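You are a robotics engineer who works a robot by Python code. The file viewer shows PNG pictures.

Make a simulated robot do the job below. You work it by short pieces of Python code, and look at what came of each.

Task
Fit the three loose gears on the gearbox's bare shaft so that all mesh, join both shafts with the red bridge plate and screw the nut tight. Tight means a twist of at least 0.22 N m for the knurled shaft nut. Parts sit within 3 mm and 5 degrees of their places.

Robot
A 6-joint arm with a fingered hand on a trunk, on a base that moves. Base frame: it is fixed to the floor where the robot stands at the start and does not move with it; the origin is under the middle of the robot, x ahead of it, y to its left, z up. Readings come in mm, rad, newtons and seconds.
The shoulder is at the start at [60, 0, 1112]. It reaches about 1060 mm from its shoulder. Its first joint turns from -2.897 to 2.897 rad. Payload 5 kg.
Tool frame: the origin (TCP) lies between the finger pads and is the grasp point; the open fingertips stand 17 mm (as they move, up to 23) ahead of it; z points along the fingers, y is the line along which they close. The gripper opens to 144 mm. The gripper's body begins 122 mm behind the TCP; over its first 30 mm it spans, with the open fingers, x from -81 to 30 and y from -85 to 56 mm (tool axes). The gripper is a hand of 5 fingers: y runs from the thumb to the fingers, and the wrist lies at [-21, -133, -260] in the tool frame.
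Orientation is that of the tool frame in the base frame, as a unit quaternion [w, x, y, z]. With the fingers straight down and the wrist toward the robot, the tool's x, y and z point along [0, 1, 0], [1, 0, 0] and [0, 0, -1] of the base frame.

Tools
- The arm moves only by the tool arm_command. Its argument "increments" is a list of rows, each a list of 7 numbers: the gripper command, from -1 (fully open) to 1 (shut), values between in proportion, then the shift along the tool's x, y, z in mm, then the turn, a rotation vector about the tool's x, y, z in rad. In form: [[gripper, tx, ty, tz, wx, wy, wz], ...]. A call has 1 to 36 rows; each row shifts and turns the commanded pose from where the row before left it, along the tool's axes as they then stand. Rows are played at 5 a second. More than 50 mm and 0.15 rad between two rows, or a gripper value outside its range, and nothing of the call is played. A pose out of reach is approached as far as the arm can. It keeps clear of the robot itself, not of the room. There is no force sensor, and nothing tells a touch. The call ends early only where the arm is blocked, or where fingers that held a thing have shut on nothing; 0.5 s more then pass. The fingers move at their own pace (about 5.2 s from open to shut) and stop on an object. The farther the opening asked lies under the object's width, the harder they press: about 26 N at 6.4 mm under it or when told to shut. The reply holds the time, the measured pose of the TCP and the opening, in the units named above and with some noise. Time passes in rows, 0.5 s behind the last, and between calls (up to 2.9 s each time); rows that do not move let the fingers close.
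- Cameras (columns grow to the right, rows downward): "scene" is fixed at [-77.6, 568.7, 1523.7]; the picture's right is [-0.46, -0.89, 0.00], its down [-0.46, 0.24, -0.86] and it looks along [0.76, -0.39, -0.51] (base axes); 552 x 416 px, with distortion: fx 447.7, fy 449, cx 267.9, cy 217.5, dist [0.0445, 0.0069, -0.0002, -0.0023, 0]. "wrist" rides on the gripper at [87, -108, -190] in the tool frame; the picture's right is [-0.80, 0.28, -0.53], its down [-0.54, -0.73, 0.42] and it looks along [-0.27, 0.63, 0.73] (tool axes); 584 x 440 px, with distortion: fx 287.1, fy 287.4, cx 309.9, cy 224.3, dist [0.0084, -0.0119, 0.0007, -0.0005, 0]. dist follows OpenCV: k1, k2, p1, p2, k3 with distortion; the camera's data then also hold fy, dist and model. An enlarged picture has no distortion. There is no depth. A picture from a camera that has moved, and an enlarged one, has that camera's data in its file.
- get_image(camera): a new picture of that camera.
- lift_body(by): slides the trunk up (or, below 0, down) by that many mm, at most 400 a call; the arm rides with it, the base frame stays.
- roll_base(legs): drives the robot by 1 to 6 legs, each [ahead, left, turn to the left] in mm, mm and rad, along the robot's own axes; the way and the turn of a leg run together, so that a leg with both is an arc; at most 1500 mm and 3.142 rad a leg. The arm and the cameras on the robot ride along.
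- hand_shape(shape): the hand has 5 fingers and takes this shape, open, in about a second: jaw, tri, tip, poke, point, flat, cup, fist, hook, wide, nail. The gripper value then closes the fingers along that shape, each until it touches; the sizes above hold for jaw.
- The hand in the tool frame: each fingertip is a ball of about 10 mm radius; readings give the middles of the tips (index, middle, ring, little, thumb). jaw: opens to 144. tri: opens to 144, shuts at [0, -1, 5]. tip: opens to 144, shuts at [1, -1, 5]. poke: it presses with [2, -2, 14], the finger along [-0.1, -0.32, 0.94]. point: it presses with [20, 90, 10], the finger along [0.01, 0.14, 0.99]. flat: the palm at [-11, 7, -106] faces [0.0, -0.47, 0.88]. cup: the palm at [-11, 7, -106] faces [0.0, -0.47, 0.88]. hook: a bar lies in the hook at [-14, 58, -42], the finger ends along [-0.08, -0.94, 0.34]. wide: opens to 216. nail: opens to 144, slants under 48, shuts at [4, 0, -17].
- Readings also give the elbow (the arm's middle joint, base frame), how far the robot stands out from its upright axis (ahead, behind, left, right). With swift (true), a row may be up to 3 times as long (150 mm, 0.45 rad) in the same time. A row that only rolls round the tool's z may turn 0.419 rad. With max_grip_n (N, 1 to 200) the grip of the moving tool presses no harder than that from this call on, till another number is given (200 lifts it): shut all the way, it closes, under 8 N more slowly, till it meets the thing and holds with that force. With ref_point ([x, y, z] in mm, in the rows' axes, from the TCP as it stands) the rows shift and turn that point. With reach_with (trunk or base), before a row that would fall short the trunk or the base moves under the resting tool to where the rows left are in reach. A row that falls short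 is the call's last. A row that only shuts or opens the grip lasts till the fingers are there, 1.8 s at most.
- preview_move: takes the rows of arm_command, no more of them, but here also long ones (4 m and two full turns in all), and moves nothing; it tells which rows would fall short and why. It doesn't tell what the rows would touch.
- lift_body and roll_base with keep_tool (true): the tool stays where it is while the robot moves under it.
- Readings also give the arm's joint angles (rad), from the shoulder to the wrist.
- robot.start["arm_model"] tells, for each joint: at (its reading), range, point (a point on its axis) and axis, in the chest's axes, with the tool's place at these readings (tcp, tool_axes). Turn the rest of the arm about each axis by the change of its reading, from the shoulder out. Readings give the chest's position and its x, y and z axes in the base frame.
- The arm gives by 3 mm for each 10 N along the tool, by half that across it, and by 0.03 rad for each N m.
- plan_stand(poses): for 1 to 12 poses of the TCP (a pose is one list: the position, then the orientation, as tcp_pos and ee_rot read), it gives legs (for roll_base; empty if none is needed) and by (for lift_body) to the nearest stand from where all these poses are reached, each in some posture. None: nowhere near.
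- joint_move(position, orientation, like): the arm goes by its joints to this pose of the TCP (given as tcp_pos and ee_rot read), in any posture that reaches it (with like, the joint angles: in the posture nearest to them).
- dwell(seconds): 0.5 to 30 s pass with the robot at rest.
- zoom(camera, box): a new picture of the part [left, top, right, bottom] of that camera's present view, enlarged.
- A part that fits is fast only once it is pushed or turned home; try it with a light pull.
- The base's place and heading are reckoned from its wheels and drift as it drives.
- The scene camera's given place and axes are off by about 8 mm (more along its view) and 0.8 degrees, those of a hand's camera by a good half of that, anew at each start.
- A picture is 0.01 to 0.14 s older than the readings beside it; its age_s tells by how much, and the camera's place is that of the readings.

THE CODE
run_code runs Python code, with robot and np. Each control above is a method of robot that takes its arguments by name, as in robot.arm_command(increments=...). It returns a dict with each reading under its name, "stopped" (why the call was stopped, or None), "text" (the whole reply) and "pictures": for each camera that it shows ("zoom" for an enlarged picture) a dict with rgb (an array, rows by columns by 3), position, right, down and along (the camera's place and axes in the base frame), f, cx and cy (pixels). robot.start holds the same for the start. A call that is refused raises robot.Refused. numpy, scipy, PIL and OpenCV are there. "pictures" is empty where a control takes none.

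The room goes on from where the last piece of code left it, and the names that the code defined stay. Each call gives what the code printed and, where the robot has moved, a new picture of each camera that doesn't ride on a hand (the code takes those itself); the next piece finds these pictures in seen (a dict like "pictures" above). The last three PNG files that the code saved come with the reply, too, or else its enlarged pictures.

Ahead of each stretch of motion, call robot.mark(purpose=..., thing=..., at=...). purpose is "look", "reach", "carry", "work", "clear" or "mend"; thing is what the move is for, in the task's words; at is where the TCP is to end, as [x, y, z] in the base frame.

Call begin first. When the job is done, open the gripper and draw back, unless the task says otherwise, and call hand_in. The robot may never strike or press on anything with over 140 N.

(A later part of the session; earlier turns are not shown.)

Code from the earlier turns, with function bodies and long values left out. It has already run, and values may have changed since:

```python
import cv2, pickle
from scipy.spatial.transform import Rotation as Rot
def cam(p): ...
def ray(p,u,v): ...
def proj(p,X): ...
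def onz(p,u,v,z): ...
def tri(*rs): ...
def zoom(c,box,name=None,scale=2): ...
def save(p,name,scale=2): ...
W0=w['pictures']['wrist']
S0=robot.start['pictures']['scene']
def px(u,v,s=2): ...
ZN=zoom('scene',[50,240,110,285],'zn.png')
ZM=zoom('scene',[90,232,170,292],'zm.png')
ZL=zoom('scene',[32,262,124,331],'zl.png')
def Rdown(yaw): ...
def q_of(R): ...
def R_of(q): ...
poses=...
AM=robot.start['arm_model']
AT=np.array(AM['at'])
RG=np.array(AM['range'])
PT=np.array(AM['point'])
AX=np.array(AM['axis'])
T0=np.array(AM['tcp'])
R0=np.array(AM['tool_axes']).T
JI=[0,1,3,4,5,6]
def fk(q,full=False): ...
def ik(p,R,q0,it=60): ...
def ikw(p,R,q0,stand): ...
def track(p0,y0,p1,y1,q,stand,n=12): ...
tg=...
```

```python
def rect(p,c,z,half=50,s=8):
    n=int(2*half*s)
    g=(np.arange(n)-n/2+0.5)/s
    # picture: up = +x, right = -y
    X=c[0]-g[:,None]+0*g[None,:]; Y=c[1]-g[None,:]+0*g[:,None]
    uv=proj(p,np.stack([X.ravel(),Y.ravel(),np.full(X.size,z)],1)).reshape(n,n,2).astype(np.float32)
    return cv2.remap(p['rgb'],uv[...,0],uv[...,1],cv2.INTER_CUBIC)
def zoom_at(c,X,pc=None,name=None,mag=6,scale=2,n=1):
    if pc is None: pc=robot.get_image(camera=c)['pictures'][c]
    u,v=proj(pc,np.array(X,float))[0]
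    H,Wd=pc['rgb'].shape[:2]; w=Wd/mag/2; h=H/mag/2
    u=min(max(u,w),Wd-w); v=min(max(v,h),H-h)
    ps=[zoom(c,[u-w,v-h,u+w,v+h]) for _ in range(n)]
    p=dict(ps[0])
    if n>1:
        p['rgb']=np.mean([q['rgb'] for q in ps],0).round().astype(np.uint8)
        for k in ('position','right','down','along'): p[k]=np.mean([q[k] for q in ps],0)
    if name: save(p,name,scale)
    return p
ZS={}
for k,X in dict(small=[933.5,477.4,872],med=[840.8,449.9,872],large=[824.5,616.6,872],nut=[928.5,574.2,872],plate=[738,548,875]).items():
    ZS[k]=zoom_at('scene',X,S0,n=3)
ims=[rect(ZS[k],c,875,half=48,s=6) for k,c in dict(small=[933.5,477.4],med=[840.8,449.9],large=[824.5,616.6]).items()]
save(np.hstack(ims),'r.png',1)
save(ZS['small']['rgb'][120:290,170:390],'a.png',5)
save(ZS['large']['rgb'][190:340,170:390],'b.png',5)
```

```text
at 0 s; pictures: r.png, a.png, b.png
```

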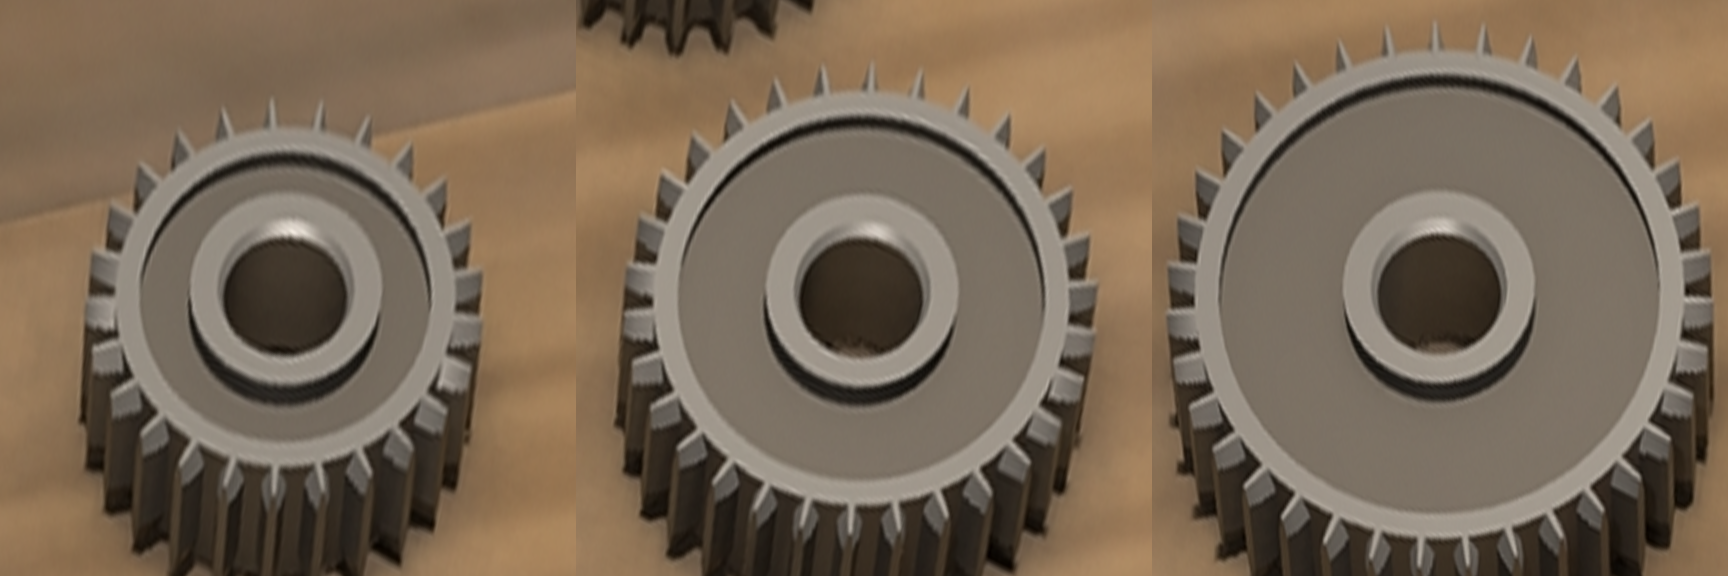

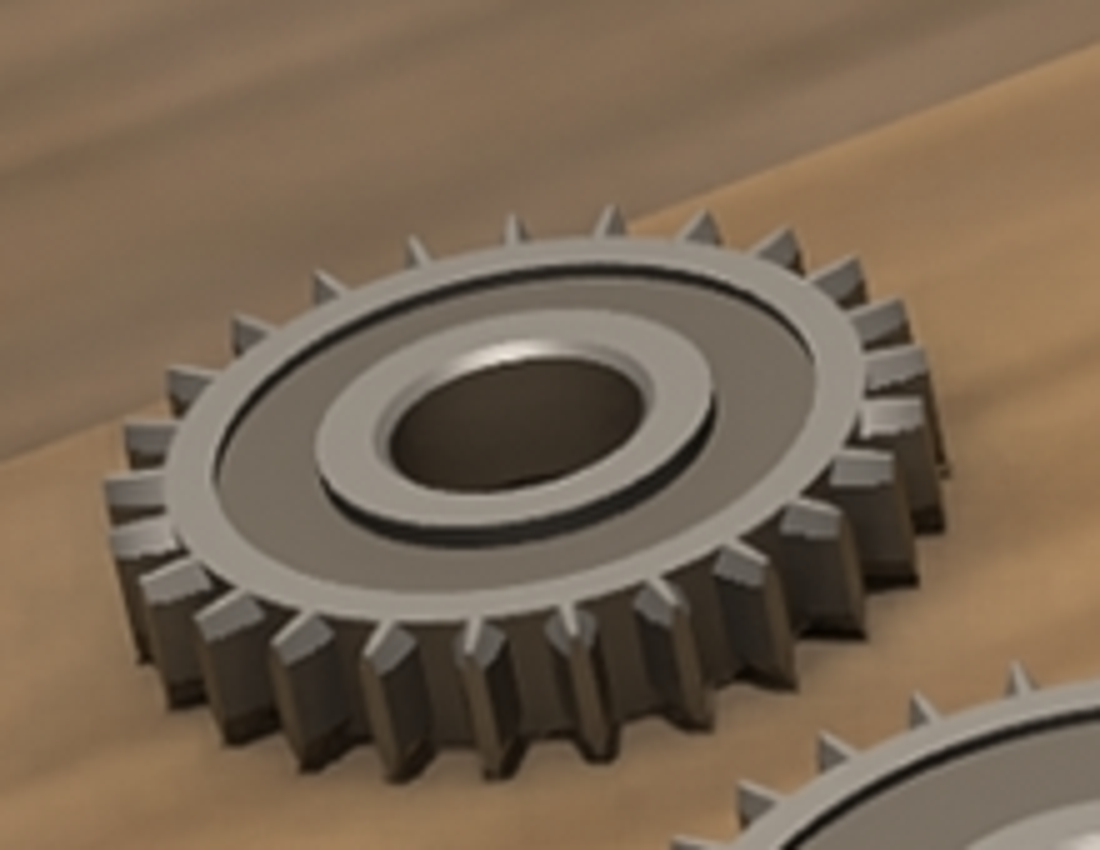

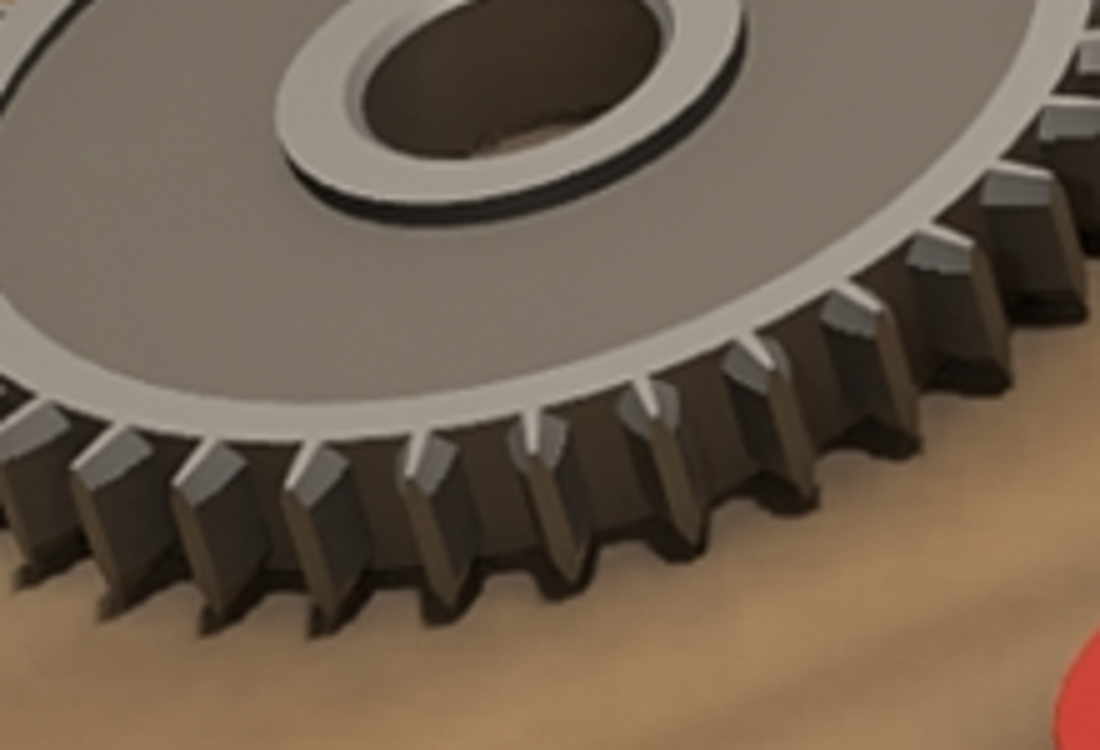

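```python
for stand in [(150,180,0,0),(150,180,0,-120),(150,180,0,-200)]:
    print(stand)
    ps=T0+[stand[0],stand[1],1112.1+stand[3]]
    P=[696,-25,950]
    q0,e=track(ps,0,P,-0.4,AT,stand)
    for sg in (1,-1):
        q=q0.copy()
        for y in np.arange(0,3.3,0.4):
            q,e=track(P,-0.4+sg*max(y-0.4,0),P,-0.4+sg*y,q,stand,5)
            print('  ',round(-0.4+sg*y,2),q,round(e,3))
print(proj(S0,[27.6,28.9,1464.5]))
```

```text
(150, 180, 0, 0)
   -0.4 [ 0.453  0.084  0.     2.238  0.129  0.205 -0.271] 0.0
   0.0 [ 0.57   0.143  0.     2.164  0.788  0.49  -1.465] 0.0
   0.4 [ 0.639  0.249  0.     2.024  0.678  0.843 -1.913] 0.0
   0.8 [ 0.657  0.375  0.     1.845  0.465  1.178 -2.247] 0.0
   1.2 [ 0.634  0.503  0.     1.651  0.224  1.492 -2.564] 0.0
   1.6 [ 0.583  0.617  0.     1.468 -0.037  1.783 -2.899] 0.0
   2.0 [ 0.512  0.704  0.     1.323 -0.317  2.034 -3.002] 0.265
   2.4 [ 0.423  0.741  0.     1.252 -0.586  2.205 -3.002] 0.633
   2.8 [ 0.326  0.717  0.     1.286 -0.789  2.236 -3.002] 0.939
   -0.4 [ 0.453  0.084  0.     2.238  0.129  0.205 -0.271] 0.0
   -0.8 [ 0.318  0.091  0.     2.229 -1.007  0.422  1.156] 0.0
   -1.2 [ 0.209  0.163  0.     2.139 -1.136  0.789  1.487] 0.0
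   -1.6 [ 0.151  0.275  0.     1.989 -1.119  1.136  1.647] 0.0
   -2.0 [ 0.143  0.403  0.     1.805 -1.079  1.454  1.762] 0.0
   -2.4 [ 0.172  0.528  0.     1.611 -1.038  1.745  1.867] 0.0
   -2.8 [ 0.228  0.639  0.     1.433 -0.992  1.998  1.987] 0.0
   -3.2 [ 0.299  0.721  0.     1.298 -0.913  2.184  2.154] 0.0
   -3.6 [ 0.379  0.759  0.     1.232 -0.76   2.251  2.407] 0.0
(150, 180, 0, -120)
   -0.4 [ 0.453 -0.091  0.     2.098 -0.078  0.568 -0.247] 0.0
   0.0 [ 0.57  -0.024  0.     2.028  0.369  0.757 -1.137] 0.0
   0.4 [ 0.639  0.095  0.     1.893  0.416  1.082 -1.704] 0.0
   0.8 [ 0.657  0.238  0.     1.716  0.289  1.422 -2.129] 0.0
   1.2 [ 0.634  0.381  0.     1.52   0.081  1.758 -2.519] 0.0
   1.6 [ 0.583  0.511  0.     1.329 -0.191  2.088 -2.934] 0.0
   2.0 [ 0.509  0.611  0.     1.171 -0.533  2.409 -3.002] 0.41
   2.4 [ 0.405  0.657  0.     1.085 -0.916  2.687 -3.002] 0.925
   2.8 [ 0.293  0.63   0.     1.126 -1.162  2.752 -3.002] 1.302
   -0.4 [ 0.453 -0.091  0.     2.098 -0.078  0.568 -0.247] 0.0
   -0.8 [ 0.318 -0.083  0.     2.09  -0.693  0.706  0.644] 0.0
   -1.2 [ 0.209 -0.002  0.     2.004 -0.985  1.035  1.104] 0.0
   -1.6 [ 0.151  0.124  0.     1.858 -1.099  1.388  1.342] 0.0
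   -2.0 [ 0.143  0.268  0.     1.675 -1.152  1.729  1.489] 0.0
   -2.4 [ 0.172  0.41   0.     1.478 -1.192  2.056  1.592] 0.0
   -2.8 [ 0.228  0.536  0.     1.292 -1.234  2.37   1.677] 0.0
   -3.2 [ 0.299  0.63   0.     1.146 -1.262  2.648  1.779] 0.0
   -3.6 [ 0.379  0.675  0.     1.073 -1.161  2.774  2.014] 0.0
(150, 180, 0, -200)
   -0.4 [ 0.453 -0.146  0.     1.953 -0.16   0.803 -0.29 ] 0.0
   0.0 [ 0.57  -0.078  0.     1.885  0.203  0.962 -1.052] 0.0
   0.4 [ 0.639  0.045  0.     1.752  0.28   1.265 -1.622] 0.0
   0.8 [ 0.657  0.194  0.     1.574  0.182  1.607 -2.079] 0.0
   1.2 [ 0.634  0.347  0.     1.371 -0.023  1.965 -2.513] 0.0
   1.6 [ 0.583  0.49   0.     1.166 -0.337  2.35  -3.002] 0.002
   2.0 [ 0.497  0.608  0.     0.973 -0.877  2.862 -3.002] 0.698
   2.4 [ 0.415  0.59   0.     0.974 -1.201  2.862 -3.002] 1.136
   2.8 [ 0.31   0.543  0.     1.039 -1.389  2.862 -3.002] 1.486
   -0.4 [ 0.453 -0.146  0.     1.953 -0.16   0.803 -0.29 ] 0.0
   -0.8 [ 0.318 -0.138  0.     1.945 -0.647  0.919  0.447] 0.0
   -1.2 [ 0.209 -0.056  0.     1.862 -0.96   1.222  0.897] 0.0
   -1.6 [ 0.151  0.075  0.     1.717 -1.13   1.576  1.144] 0.0
   -2.0 [ 0.143  0.226  0.     1.532 -1.244  1.937  1.283] 0.0
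   -2.4 [ 0.172  0.379  0.     1.327 -1.365  2.313  1.344] 0.0
   -2.8 [ 0.228  0.517  0.     1.125 -1.583  2.77   1.285] 0.0
   -3.2 [-0.266  2.059  0.     0.035 -2.239  2.31  -3.002] 2.305
   -3.6 [-0.409  2.059  0.     0.035 -2.358  2.292 -3.002] 2.538
[[924.964  26.812]]
at 0 s; pictures: none, as the robot has not moved
```

```python
nrm=np.array([.968,.249,0])
for nm,(u,v) in dict(tyre=(150,310),tyre2=(120,295),shelf=(80,283),shelf2=(245,312),base=(20,385),base2=(70,412)).items():
    print(nm,[(z,onz(W0,u,v,z)[:2].round(),round(onz(W0,u,v,z)@nrm)) for z in (0,150,300)])
im=(255*(W0['rgb']/255.)**0.5).astype(np.uint8).copy()
for z,col in ((0,(0,255,0)),(300,(255,0,0))):
    a=np.linspace(-1.2,1.2,50); P=np.stack([150+319*np.cos(a),180+319*np.sin(a),0*a+z],1)
    for u,v in proj(W0,P):
        if abs(u)<1000 and abs(v)<1000: cv2.circle(im,(int(u),int(v)),1,col,-1)
save(im,'a.png',2)
save((255*(S0['rgb']/255.)**0.5).astype(np.uint8),'b.png',2)
```

```text
tyre [(0, array([ 664., -110.]), 615), (150, array([ 631., -112.]), 583), (300, array([ 598., -114.]), 551)]
tyre2 [(0, array([665.,  16.]), 648), (150, array([632.,   1.]), 612), (300, array([599., -15.]), 576)]
shelf [(0, array([641., 156.]), 659), (150, array([611., 124.]), 622), (300, array([580.,  93.]), 585)]
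shelf2 [(0, array([ 839., -476.]), 693), (150, array([ 786., -437.]), 652), (300, array([ 734., -399.]), 611)]
base [(0, array([303.,  87.]), 315), (150, array([310.,  63.]), 316), (300, array([317.,  39.]), 317)]
base2 [(0, array([286., -85.]), 256), (150, array([295., -89.]), 263), (300, array([304., -94.]), 271)]
at 0 s; pictures: a.png, b.png
```

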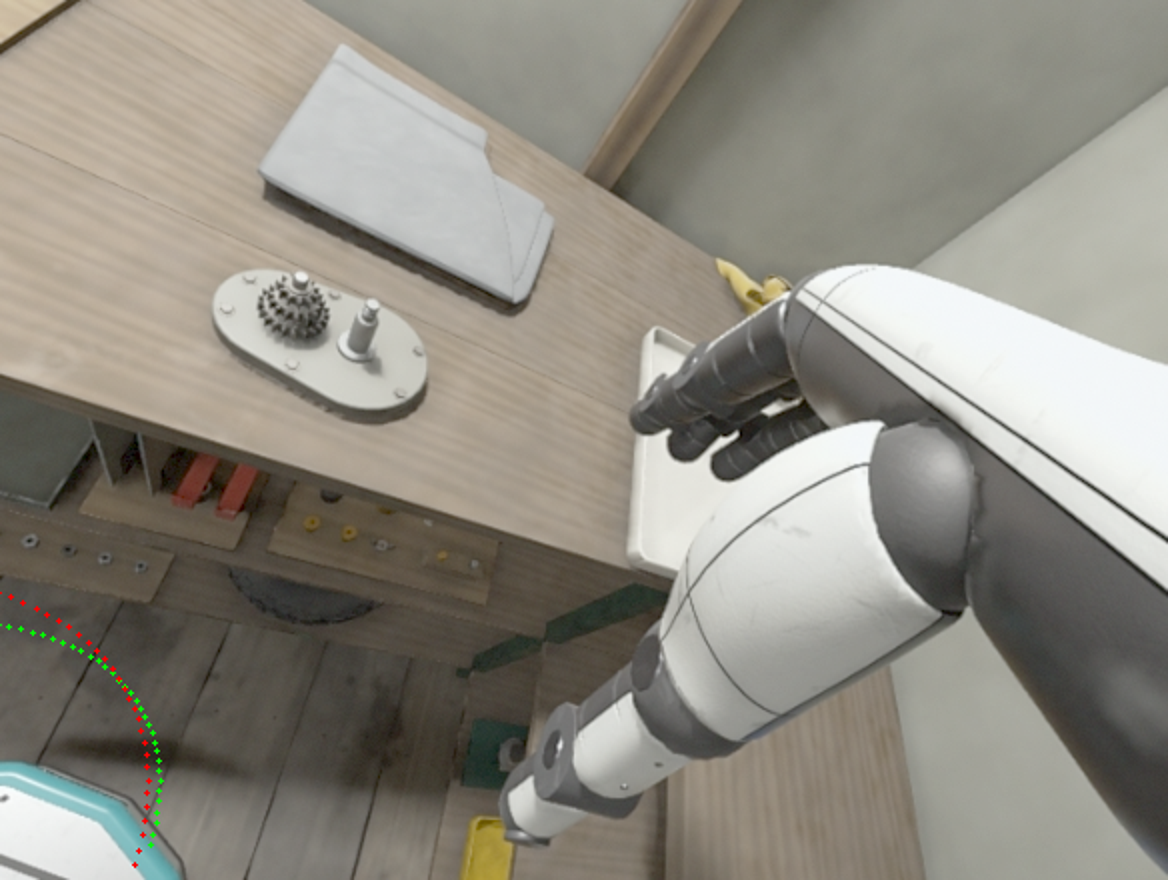

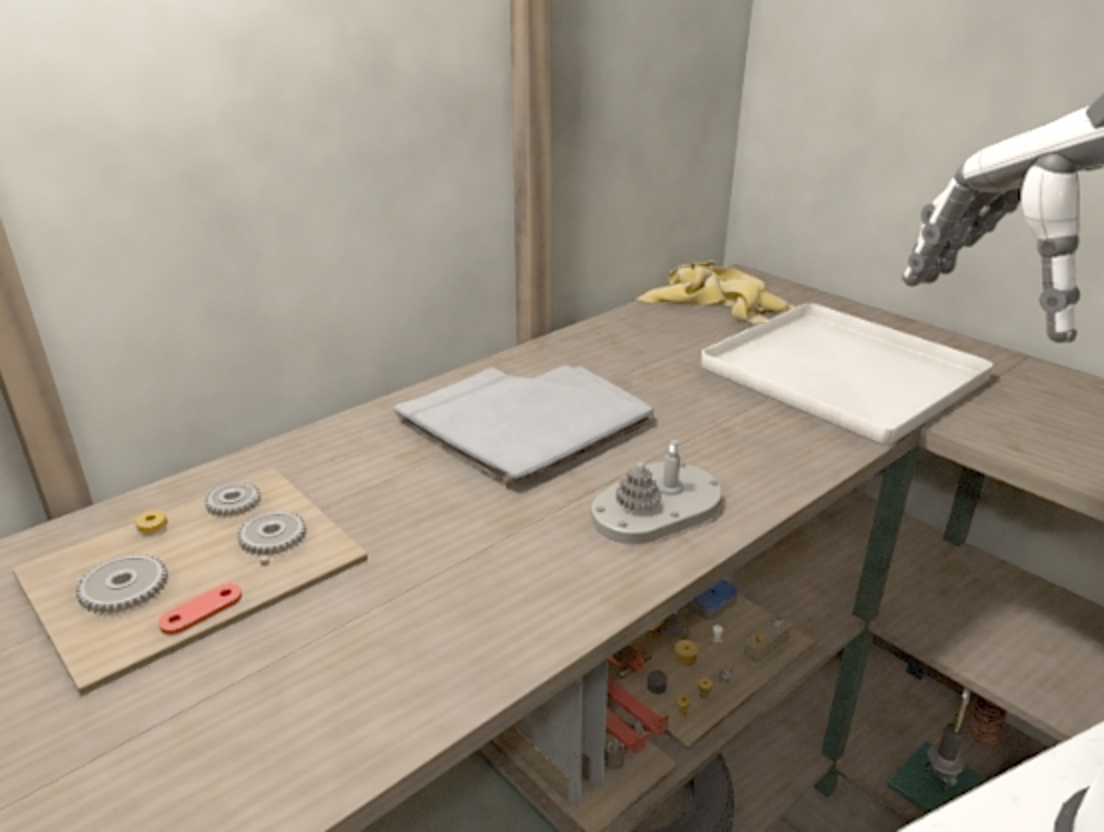

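```python
def show(r):
    print({k:r.get(k) for k in ('time_s','tcp_pos','ee_rot','width','stopped')})
    print('  tips',r.get('fingertips')); print('  q',r.get('joint angles'),'chest',r.get('chest position'))
robot.mark(purpose='reach',thing='small gear',at=[624,-34,1047])
r=robot.roll_base(legs=[[150,180,0]]); print(r['text'])
g=robot.get_image(camera='wrist'); print(g['text'], g.keys())
W1=g['pictures']['wrist']
WG1=zoom_at('wrist',[690,0,900],W1,mag=3.3,n=6)
r=robot.lift_body(by=-120); print(r['text'])
W2=robot.get_image(camera='wrist')['pictures']['wrist']
WG2=zoom_at('wrist',[690,0,900],W2,mag=2.6,n=6)
save(WG1,'a.png'); save(WG2,'b.png'); save(W2,'c.png')
```

```text
time_s: 1.8
tcp_pos: [621.0, -35.5, 1168.2]
ee_rot: [0.001, 0.708, 0.707, -0.001]
width: 144.2
shape: jaw
fingertips: [[9.3, 81.1, 4.9], [-15.9, 82.2, 5.8], [-39.4, 83.0, -0.2], [-61.6, 80.1, -25.5], [0.2, -83.4, 3.3]]
joint angles: [0.698, -0.236, 0.0, 1.991, 0.209, 1.086, -1.204]
elbow: [172.0, 205.5, 1464.3]
trunk travel left (down, up): [-521.0, 69.0]
robot x, y, heading: [150.0, 178.8, -0.003]
stands out: [581.0, 319.0, 319.0, 319.0]
chest position: [148.8, 179.3, 1112.6]
chest axes: [[1.0, -0.002, 0.0001], [0.002, 1.0, 0.0006], [-0.0001, -0.0006, 1.0]]
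taken dict_keys(['stopped', 'text', 'taken', 'pictures'])
time_s: 3.8
tcp_pos: [623.2, -35.1, 1048.3]
ee_rot: [0.0, 0.708, 0.707, 0.0]
width: 144.2
shape: jaw
fingertips: [[9.3, 81.1, 4.9], [-15.9, 82.2, 5.8], [-39.4, 83.0, -0.2], [-61.6, 80.1, -25.5], [0.2, -83.4, 3.3]]
joint angles: [0.698, -0.236, 0.0, 1.99, 0.211, 1.087, -1.203]
elbow: [171.8, 206.9, 1345.5]
trunk travel left (down, up): [-401.0, 189.0]
robot x, y, heading: [150.1, 178.9, -0.003]
stands out: [582.0, 319.0, 319.0, 319.0]
chest position: [147.2, 179.7, 992.2]
chest axes: [[1.0, -0.002, -0.0003], [0.002, 1.0, 0.0001], [0.0003, -0.0001, 1.0]]
at 4 s; pictures: scene, a.png, b.png, c.png
```

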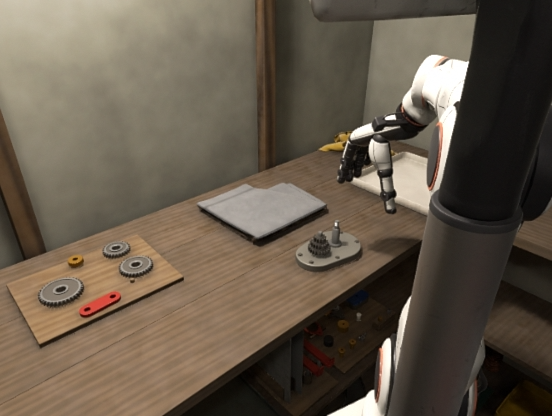

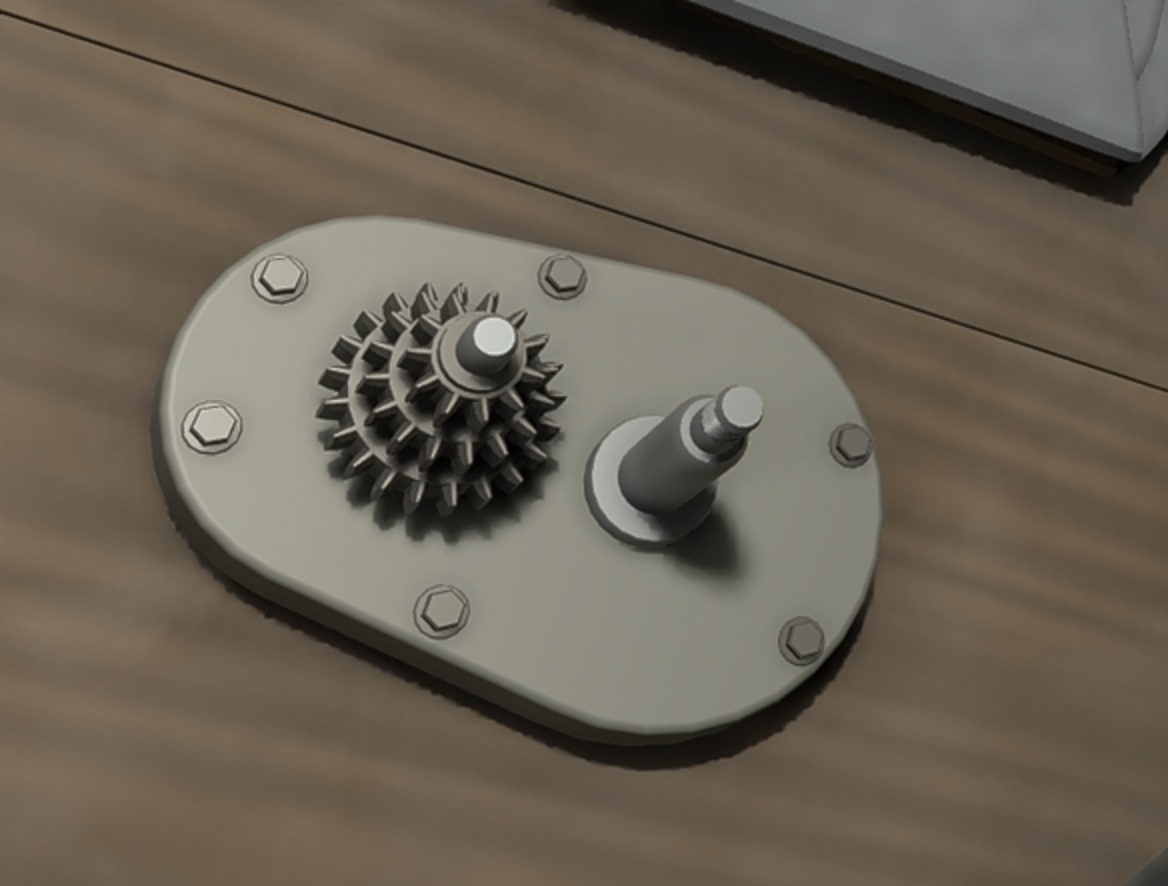

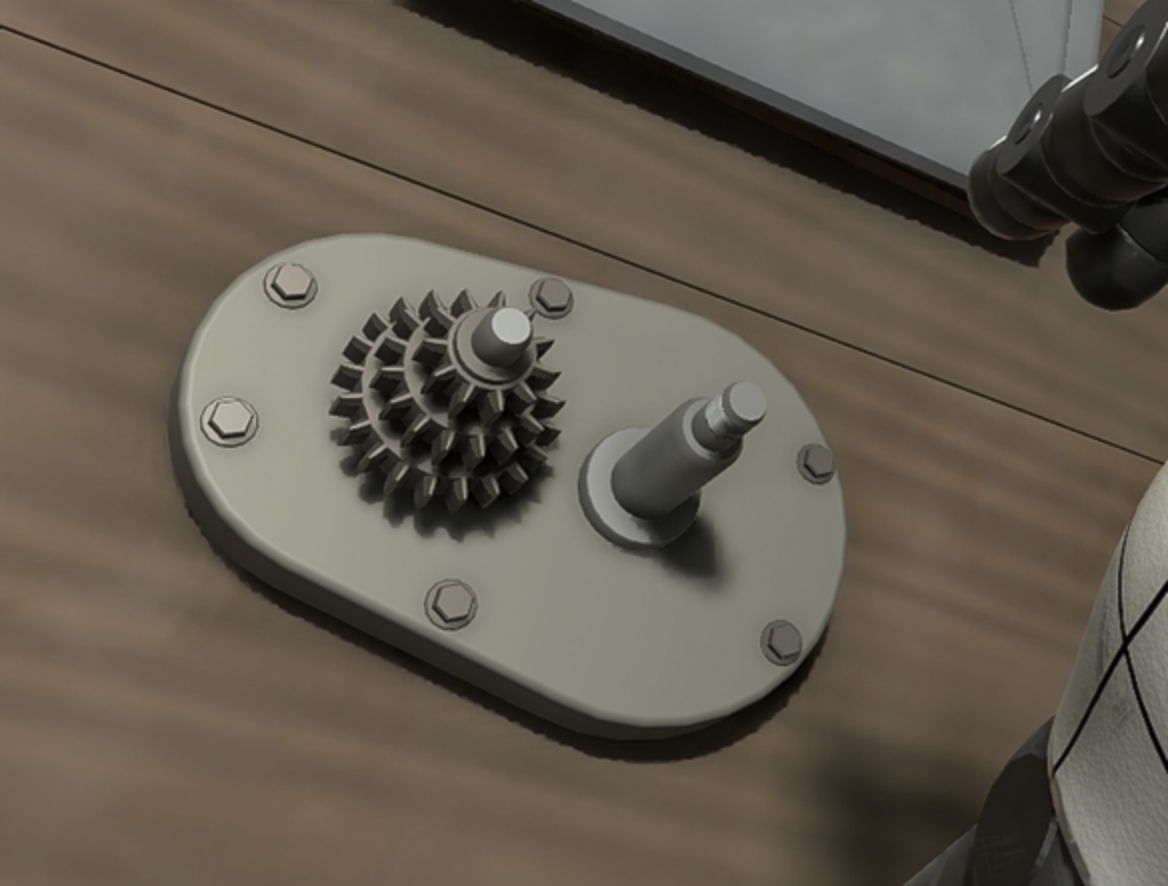

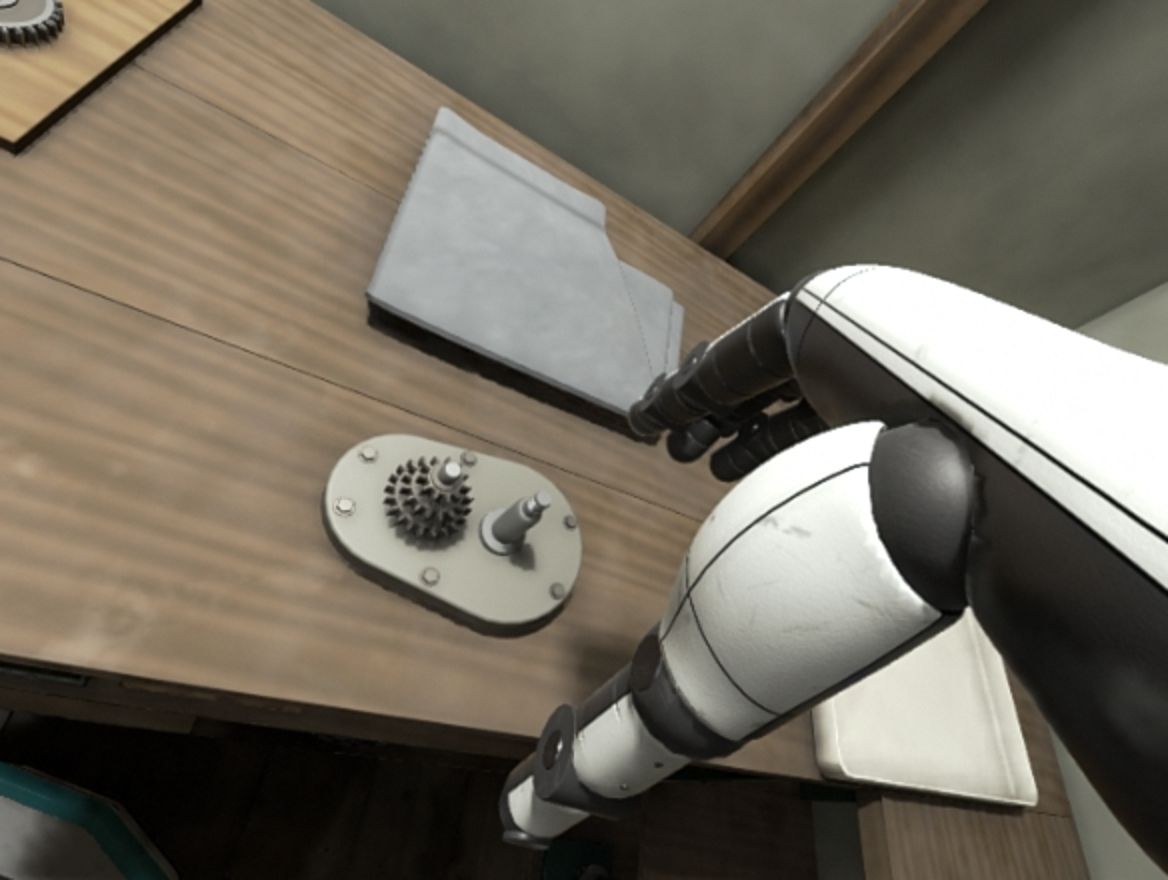

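```python
ps=[robot.get_image(camera='wrist') for _ in range(6)]
for g in ps: p=g['pictures']['wrist']; print(p['position'],p['along'].round(4).tolist(),p['age_s'],g['taken'])
print(np.abs(ps[0]['pictures']['wrist']['rgb'].astype(float)-ps[1]['pictures']['wrist']['rgb']).mean())
print(cam(WG2)); print(cam(WG1)); print(cam(seen['scene']))
pv=robot.preview_move(increments=[[ -1,0,0,0,0,0,0]]); print(pv)
for P,t,q in ((W0,[473.8,-214.3,1167.6],[0,.707,.707,0]),(W1,[621.0,-35.5,1168.2],[0.001,0.708,0.707,-0.001]),(W2,[623.2,-35.1,1048.3],[0,0.708,0.707,0])):
    R=R_of(q); print(R.T@(P['position']-t),(R.T@P['right']).round(4).tolist(),(R.T@P['down']).round(4).tolist(),(R.T@P['along']).round(4).tolist())
```

```text
[ 514.    51.6 1237.9] [0.6257, -0.2697, -0.732] 0.024 
[ 514.    51.6 1237.9] [0.6257, -0.2697, -0.732] 0.024 
[ 514.    51.6 1237.9] [0.6257, -0.2697, -0.732] 0.024 
[ 514.    51.6 1237.9] [0.6257, -0.2697, -0.732] 0.024 
[ 514.    51.6 1237.9] [0.6257, -0.2697, -0.732] 0.024 
[ 514.    51.6 1237.9] [0.6257, -0.2697, -0.732] 0.024 
0.8680105853051059
{'position': array([ 514. ,   51.6, 1237.9]), 'right': array([ 0.282, -0.797,  0.535]), 'down': array([-0.727, -0.541, -0.422]), 'along': array([ 0.626, -0.27 , -0.732]), 'f': 747.8, 'cx': 472.6, 'cy': 135.7, 'age_s': 0.024}
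{'position': array([ 512.1,   51.4, 1357. ]), 'right': array([ 0.283, -0.796,  0.535]), 'down': array([-0.728, -0.541, -0.421]), 'along': array([ 0.624, -0.271, -0.733]), 'f': 949.6, 'cx': 608.3, 'cy': 34.6, 'age_s': 0.035}
{'position': array([ -77.6,  568.7, 1523.7]), 'right': array([-0.46 , -0.888,  0.   ]), 'down': array([-0.455,  0.236, -0.859]), 'along': array([ 0.763, -0.395, -0.513]), 'f': 447.7, 'cx': 267.9, 'cy': 217.5, 'fy': 449.0, 'dist': array([ 0.044,  0.007, -0.   , -0.002,  0.   ]), 'model': 'radial', 'age_s': 0.06}
{'stopped': None, 'text': 'every row is in reach\nfingertips at the last pose, as now bent (base frame): [[701.0, -27.0, 1043.0], [702.0, -52.0, 1042.0], [703.0, -75.0, 1048.0], [700.0, -97.0, 1074.0], [537.0, -36.0, 1045.0]]', 'every row is in reach': '', 'fingertips at the last pose, as now bent (base frame)': [[701.0, -27.0, 1043.0], [702.0, -52.0, 1042.0], [703.0, -75.0, 1048.0], [700.0, -97.0, 1074.0], [537.0, -36.0, 1045.0]], 'pictures': {}}
[  88.1 -107.8 -188.4] [-0.7963, 0.2837, -0.5342] [-0.5426, -0.7255, 0.4233] [-0.2675, 0.627, 0.7317]
[  86.212 -109.022 -189.045] [-0.7971, 0.2839, -0.5328] [-0.5411, -0.7274, 0.422] [-0.2677, 0.6248, 0.7335]
[  86.546 -109.322 -189.6  ] [-0.7962, 0.2831, -0.5346] [-0.542, -0.7265, 0.4224] [-0.2688, 0.6261, 0.732]
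at 4 s; pictures: scene
```

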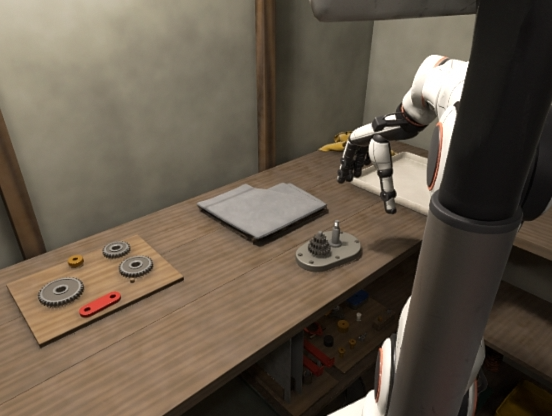

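```python
from scipy.interpolate import splprep, splev
from scipy.spatial.transform import Slerp
ST=dict(p=np.array([621.0,-35.5,1048.0]),R=Rdown(-0.002),g=-1.0)
LOG=[]
def gw(w): return float(np.clip(1-w/72.,-1,1))
def smooth_path(pts,rad=40):
    pts=[np.array(p,float) for p in pts]; out=[pts[0]]
    for i in range(1,len(pts)-1):
        a,b,c=pts[i-1],pts[i],pts[i+1]
        la=np.linalg.norm(b-a); lc=np.linalg.norm(c-b)
        ra=min(rad,la*0.5); rc=min(rad*1.5,lc*0.5)
        p0=b+(a-b)/la*ra; p2=b+(c-b)/lc*rc
        for t in np.linspace(0,1,12): out.append((1-t)**2*p0+2*t*(1-t)*b+t*t*p2)
    out.append(pts[-1]); return np.array(out)
def plan(p,R=None,g=None,via=(),step=42,rstep=0.13,nmin=1,rspan=(0,1),gspan=(0,1),rad=40,ease=True):
    R=ST['R'] if R is None else R; g=ST['g'] if g is None else g
    path=smooth_path([ST['p'],*via,p],rad)
    s=np.r_[0,np.cumsum(np.linalg.norm(np.diff(path,axis=0),axis=1))]; L=s[-1]
    rv=Rot.from_matrix(R@ST['R'].T).as_rotvec()
    n=nmin
    while True:
        v=np.minimum(np.minimum(np.arange(n)+0.6,n-np.arange(n)-0.5),2.6) if ease else np.ones(n)
        f=np.cumsum(v)/v.sum()
        fr=np.clip((f-rspan[0])/(rspan[1]-rspan[0]),0,1); fg=np.clip((f-gspan[0])/(gspan[1]-gspan[0]),0,1)
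        if np.diff(np.r_[0,f]).max()*L<=step and np.diff(np.r_[0,fr]).max()*np.linalg.norm(rv)<=rstep: break
        n+=1
    return [(np.array([np.interp(a*L,s,path[:,k]) for k in range(3)]) if L>0 else path[-1],Rot.from_rotvec(rv*b).as_matrix()@ST['R'],ST['g']+(g-ST['g'])*c) for a,b,c in zip(f,fr,fg)]
def rows_of(poses):
    p,R=ST['p'],ST['R']; rows=[]
    for p2,R2,g in poses:
        rows.append([float(g),*map(float,R.T@(p2-p)),*map(float,Rot.from_matrix(R.T@R2).as_rotvec())]); p,R=p2,R2
    return rows
def play(poses,check=True,quiet=False,**kw):
    rows=rows_of(poses); assert len(rows)<=36,len(rows)
    if check:
        pv=robot.preview_move(increments=rows)
        assert 'every row is in reach' in pv['text'],pv['text']
    r=robot.arm_command(increments=rows,**kw)
    ST['p'],ST['R'],ST['g']=poses[-1]
    LOG.append((ST['p'].copy(),ST['R'].copy(),{k:v for k,v in r.items() if k!='pictures'}))
    if not quiet:
        print(len(rows),'rows; cmd',ST['p'],'err',np.array(r['tcp_pos'])-ST['p'],Rot.from_matrix(R_of(r['ee_rot'])@ST['R'].T).as_rotvec()); show(r)
    if r['stopped']: print('STOPPED',r['text'])
    return r
def go(p,R=None,g=None,kw={},**k): return play(plan(np.array(p,float),R,g,**k),**kw)
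def wimg(): return robot.get_image(camera='wrist')['pictures']['wrist']
robot.mark(purpose='reach',thing='small gear',at=[925,477,885])
r=robot.hand_shape(shape='tri'); show(r)
r=go([925,477,965],Rdown(-0.33),gw(84),via=[[900,440,1030]])
print(r['pictures'].keys())
W3=wimg(); save(W3,'a.png'); print(cam(W3))
```

```text
{'time_s': 4.7, 'tcp_pos': [623.0, -35.1, 1047.9], 'ee_rot': [0.001, 0.708, 0.706, -0.001], 'width': 142.1, 'stopped': None}
  tips [[11.6, 81.0, 5.7], [-12.9, 82.5, 5.8], [-36.0, -9.9, -74.9], [-51.6, -11.7, -80.7], [0.2, -83.4, 3.3]]
  q [0.698, -0.236, 0.0, 1.991, 0.211, 1.084, -1.201] chest [147.2, 179.8, 992.2]
18 rows; cmd [925. 477. 965.] err [-0.2  0.4 -0.6] [-0.004 -0.001 -0.001]
{'time_s': 9.6, 'tcp_pos': [924.8, 477.4, 964.4], 'ee_rot': [0.002, 0.814, 0.581, -0.001], 'width': 84.3, 'stopped': None}
  tips [[12.7, 52.1, 5.9], [-13.0, 51.8, 6.0], [-34.7, -9.7, -79.2], [-51.0, -12.3, -88.1], [0.1, -53.1, 5.5]]
  q [-0.504, 0.679, 0.0, 1.028, -0.883, 1.218, 0.686] chest [149.1, 180.9, 991.4]
dict_keys([])
{'position': array([ 851. ,  594.8, 1152.8]), 'right': array([ 0.009, -0.843,  0.537]), 'down': array([-0.862, -0.279, -0.423]), 'along': array([ 0.507, -0.459, -0.73 ]), 'f': 287.1, 'cx': 309.9, 'cy': 224.3, 'fy': 287.4, 'dist': array([ 0.008, -0.012,  0.001, -0.001,  0.   ]), 'model': 'radial', 'age_s': 0.024}
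at 10 s; pictures: scene, a.png
```

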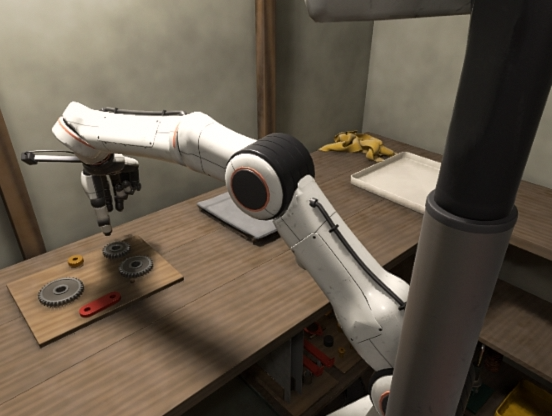

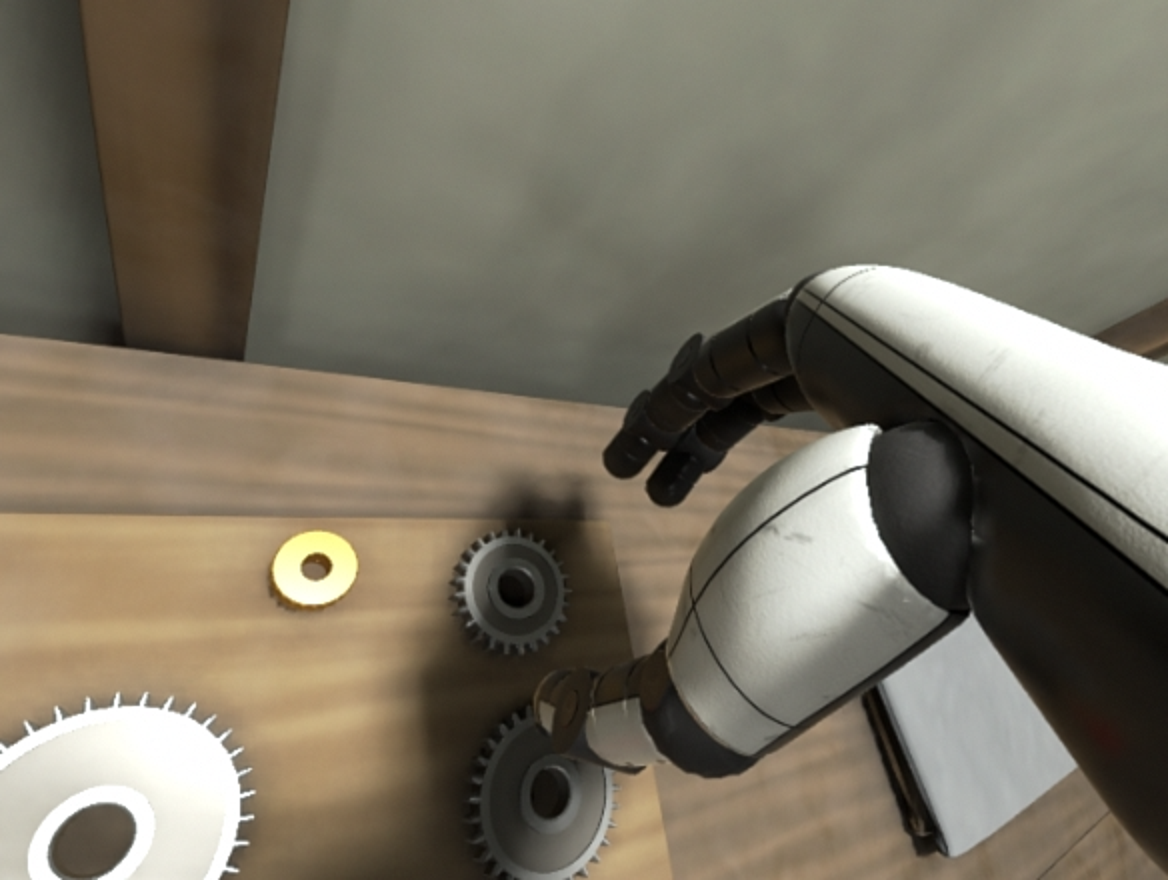

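```python
def zoom_uv(c,u,v,mag=6,n=4,name=None,scale=2):
    Wd,H=(584,440) if c=='wrist' else (552,416)
    w=Wd/mag/2; h=H/mag/2
    u=min(max(u,w),Wd-w); v=min(max(v,h),H-h)
    ps=[zoom(c,[u-w,v-h,u+w,v+h]) for _ in range(n)]
    p=dict(ps[0]); p['rgb']=np.mean([q['rgb'] for q in ps],0).round().astype(np.uint8)
    if name: save(p,name,scale)
    return p
def gam(p,g=0.6):
    a=p['rgb'] if isinstance(p,dict) else p
    return (255*(a/255.)**g).astype(np.uint8)
W3s=zoom_uv('wrist',256,296,5.5); W3n=zoom_uv('wrist',157,284); W3m=zoom_uv('wrist',272,396,4.5); W3l=zoom_uv('wrist',60,395,4); W3f=zoom_uv('wrist',330,222)
save(gam(W3s),'a.png'); save(gam(W3f),'b.png'); save(np.vstack([np.hstack([W3n['rgb'][:430],W3m['rgb'][:430]]),np.hstack([W3l['rgb'][:430],W3l['rgb'][:430]*0])]),'c.png',1)
```

```text
at 10 s; pictures: a.png, b.png, c.png
```

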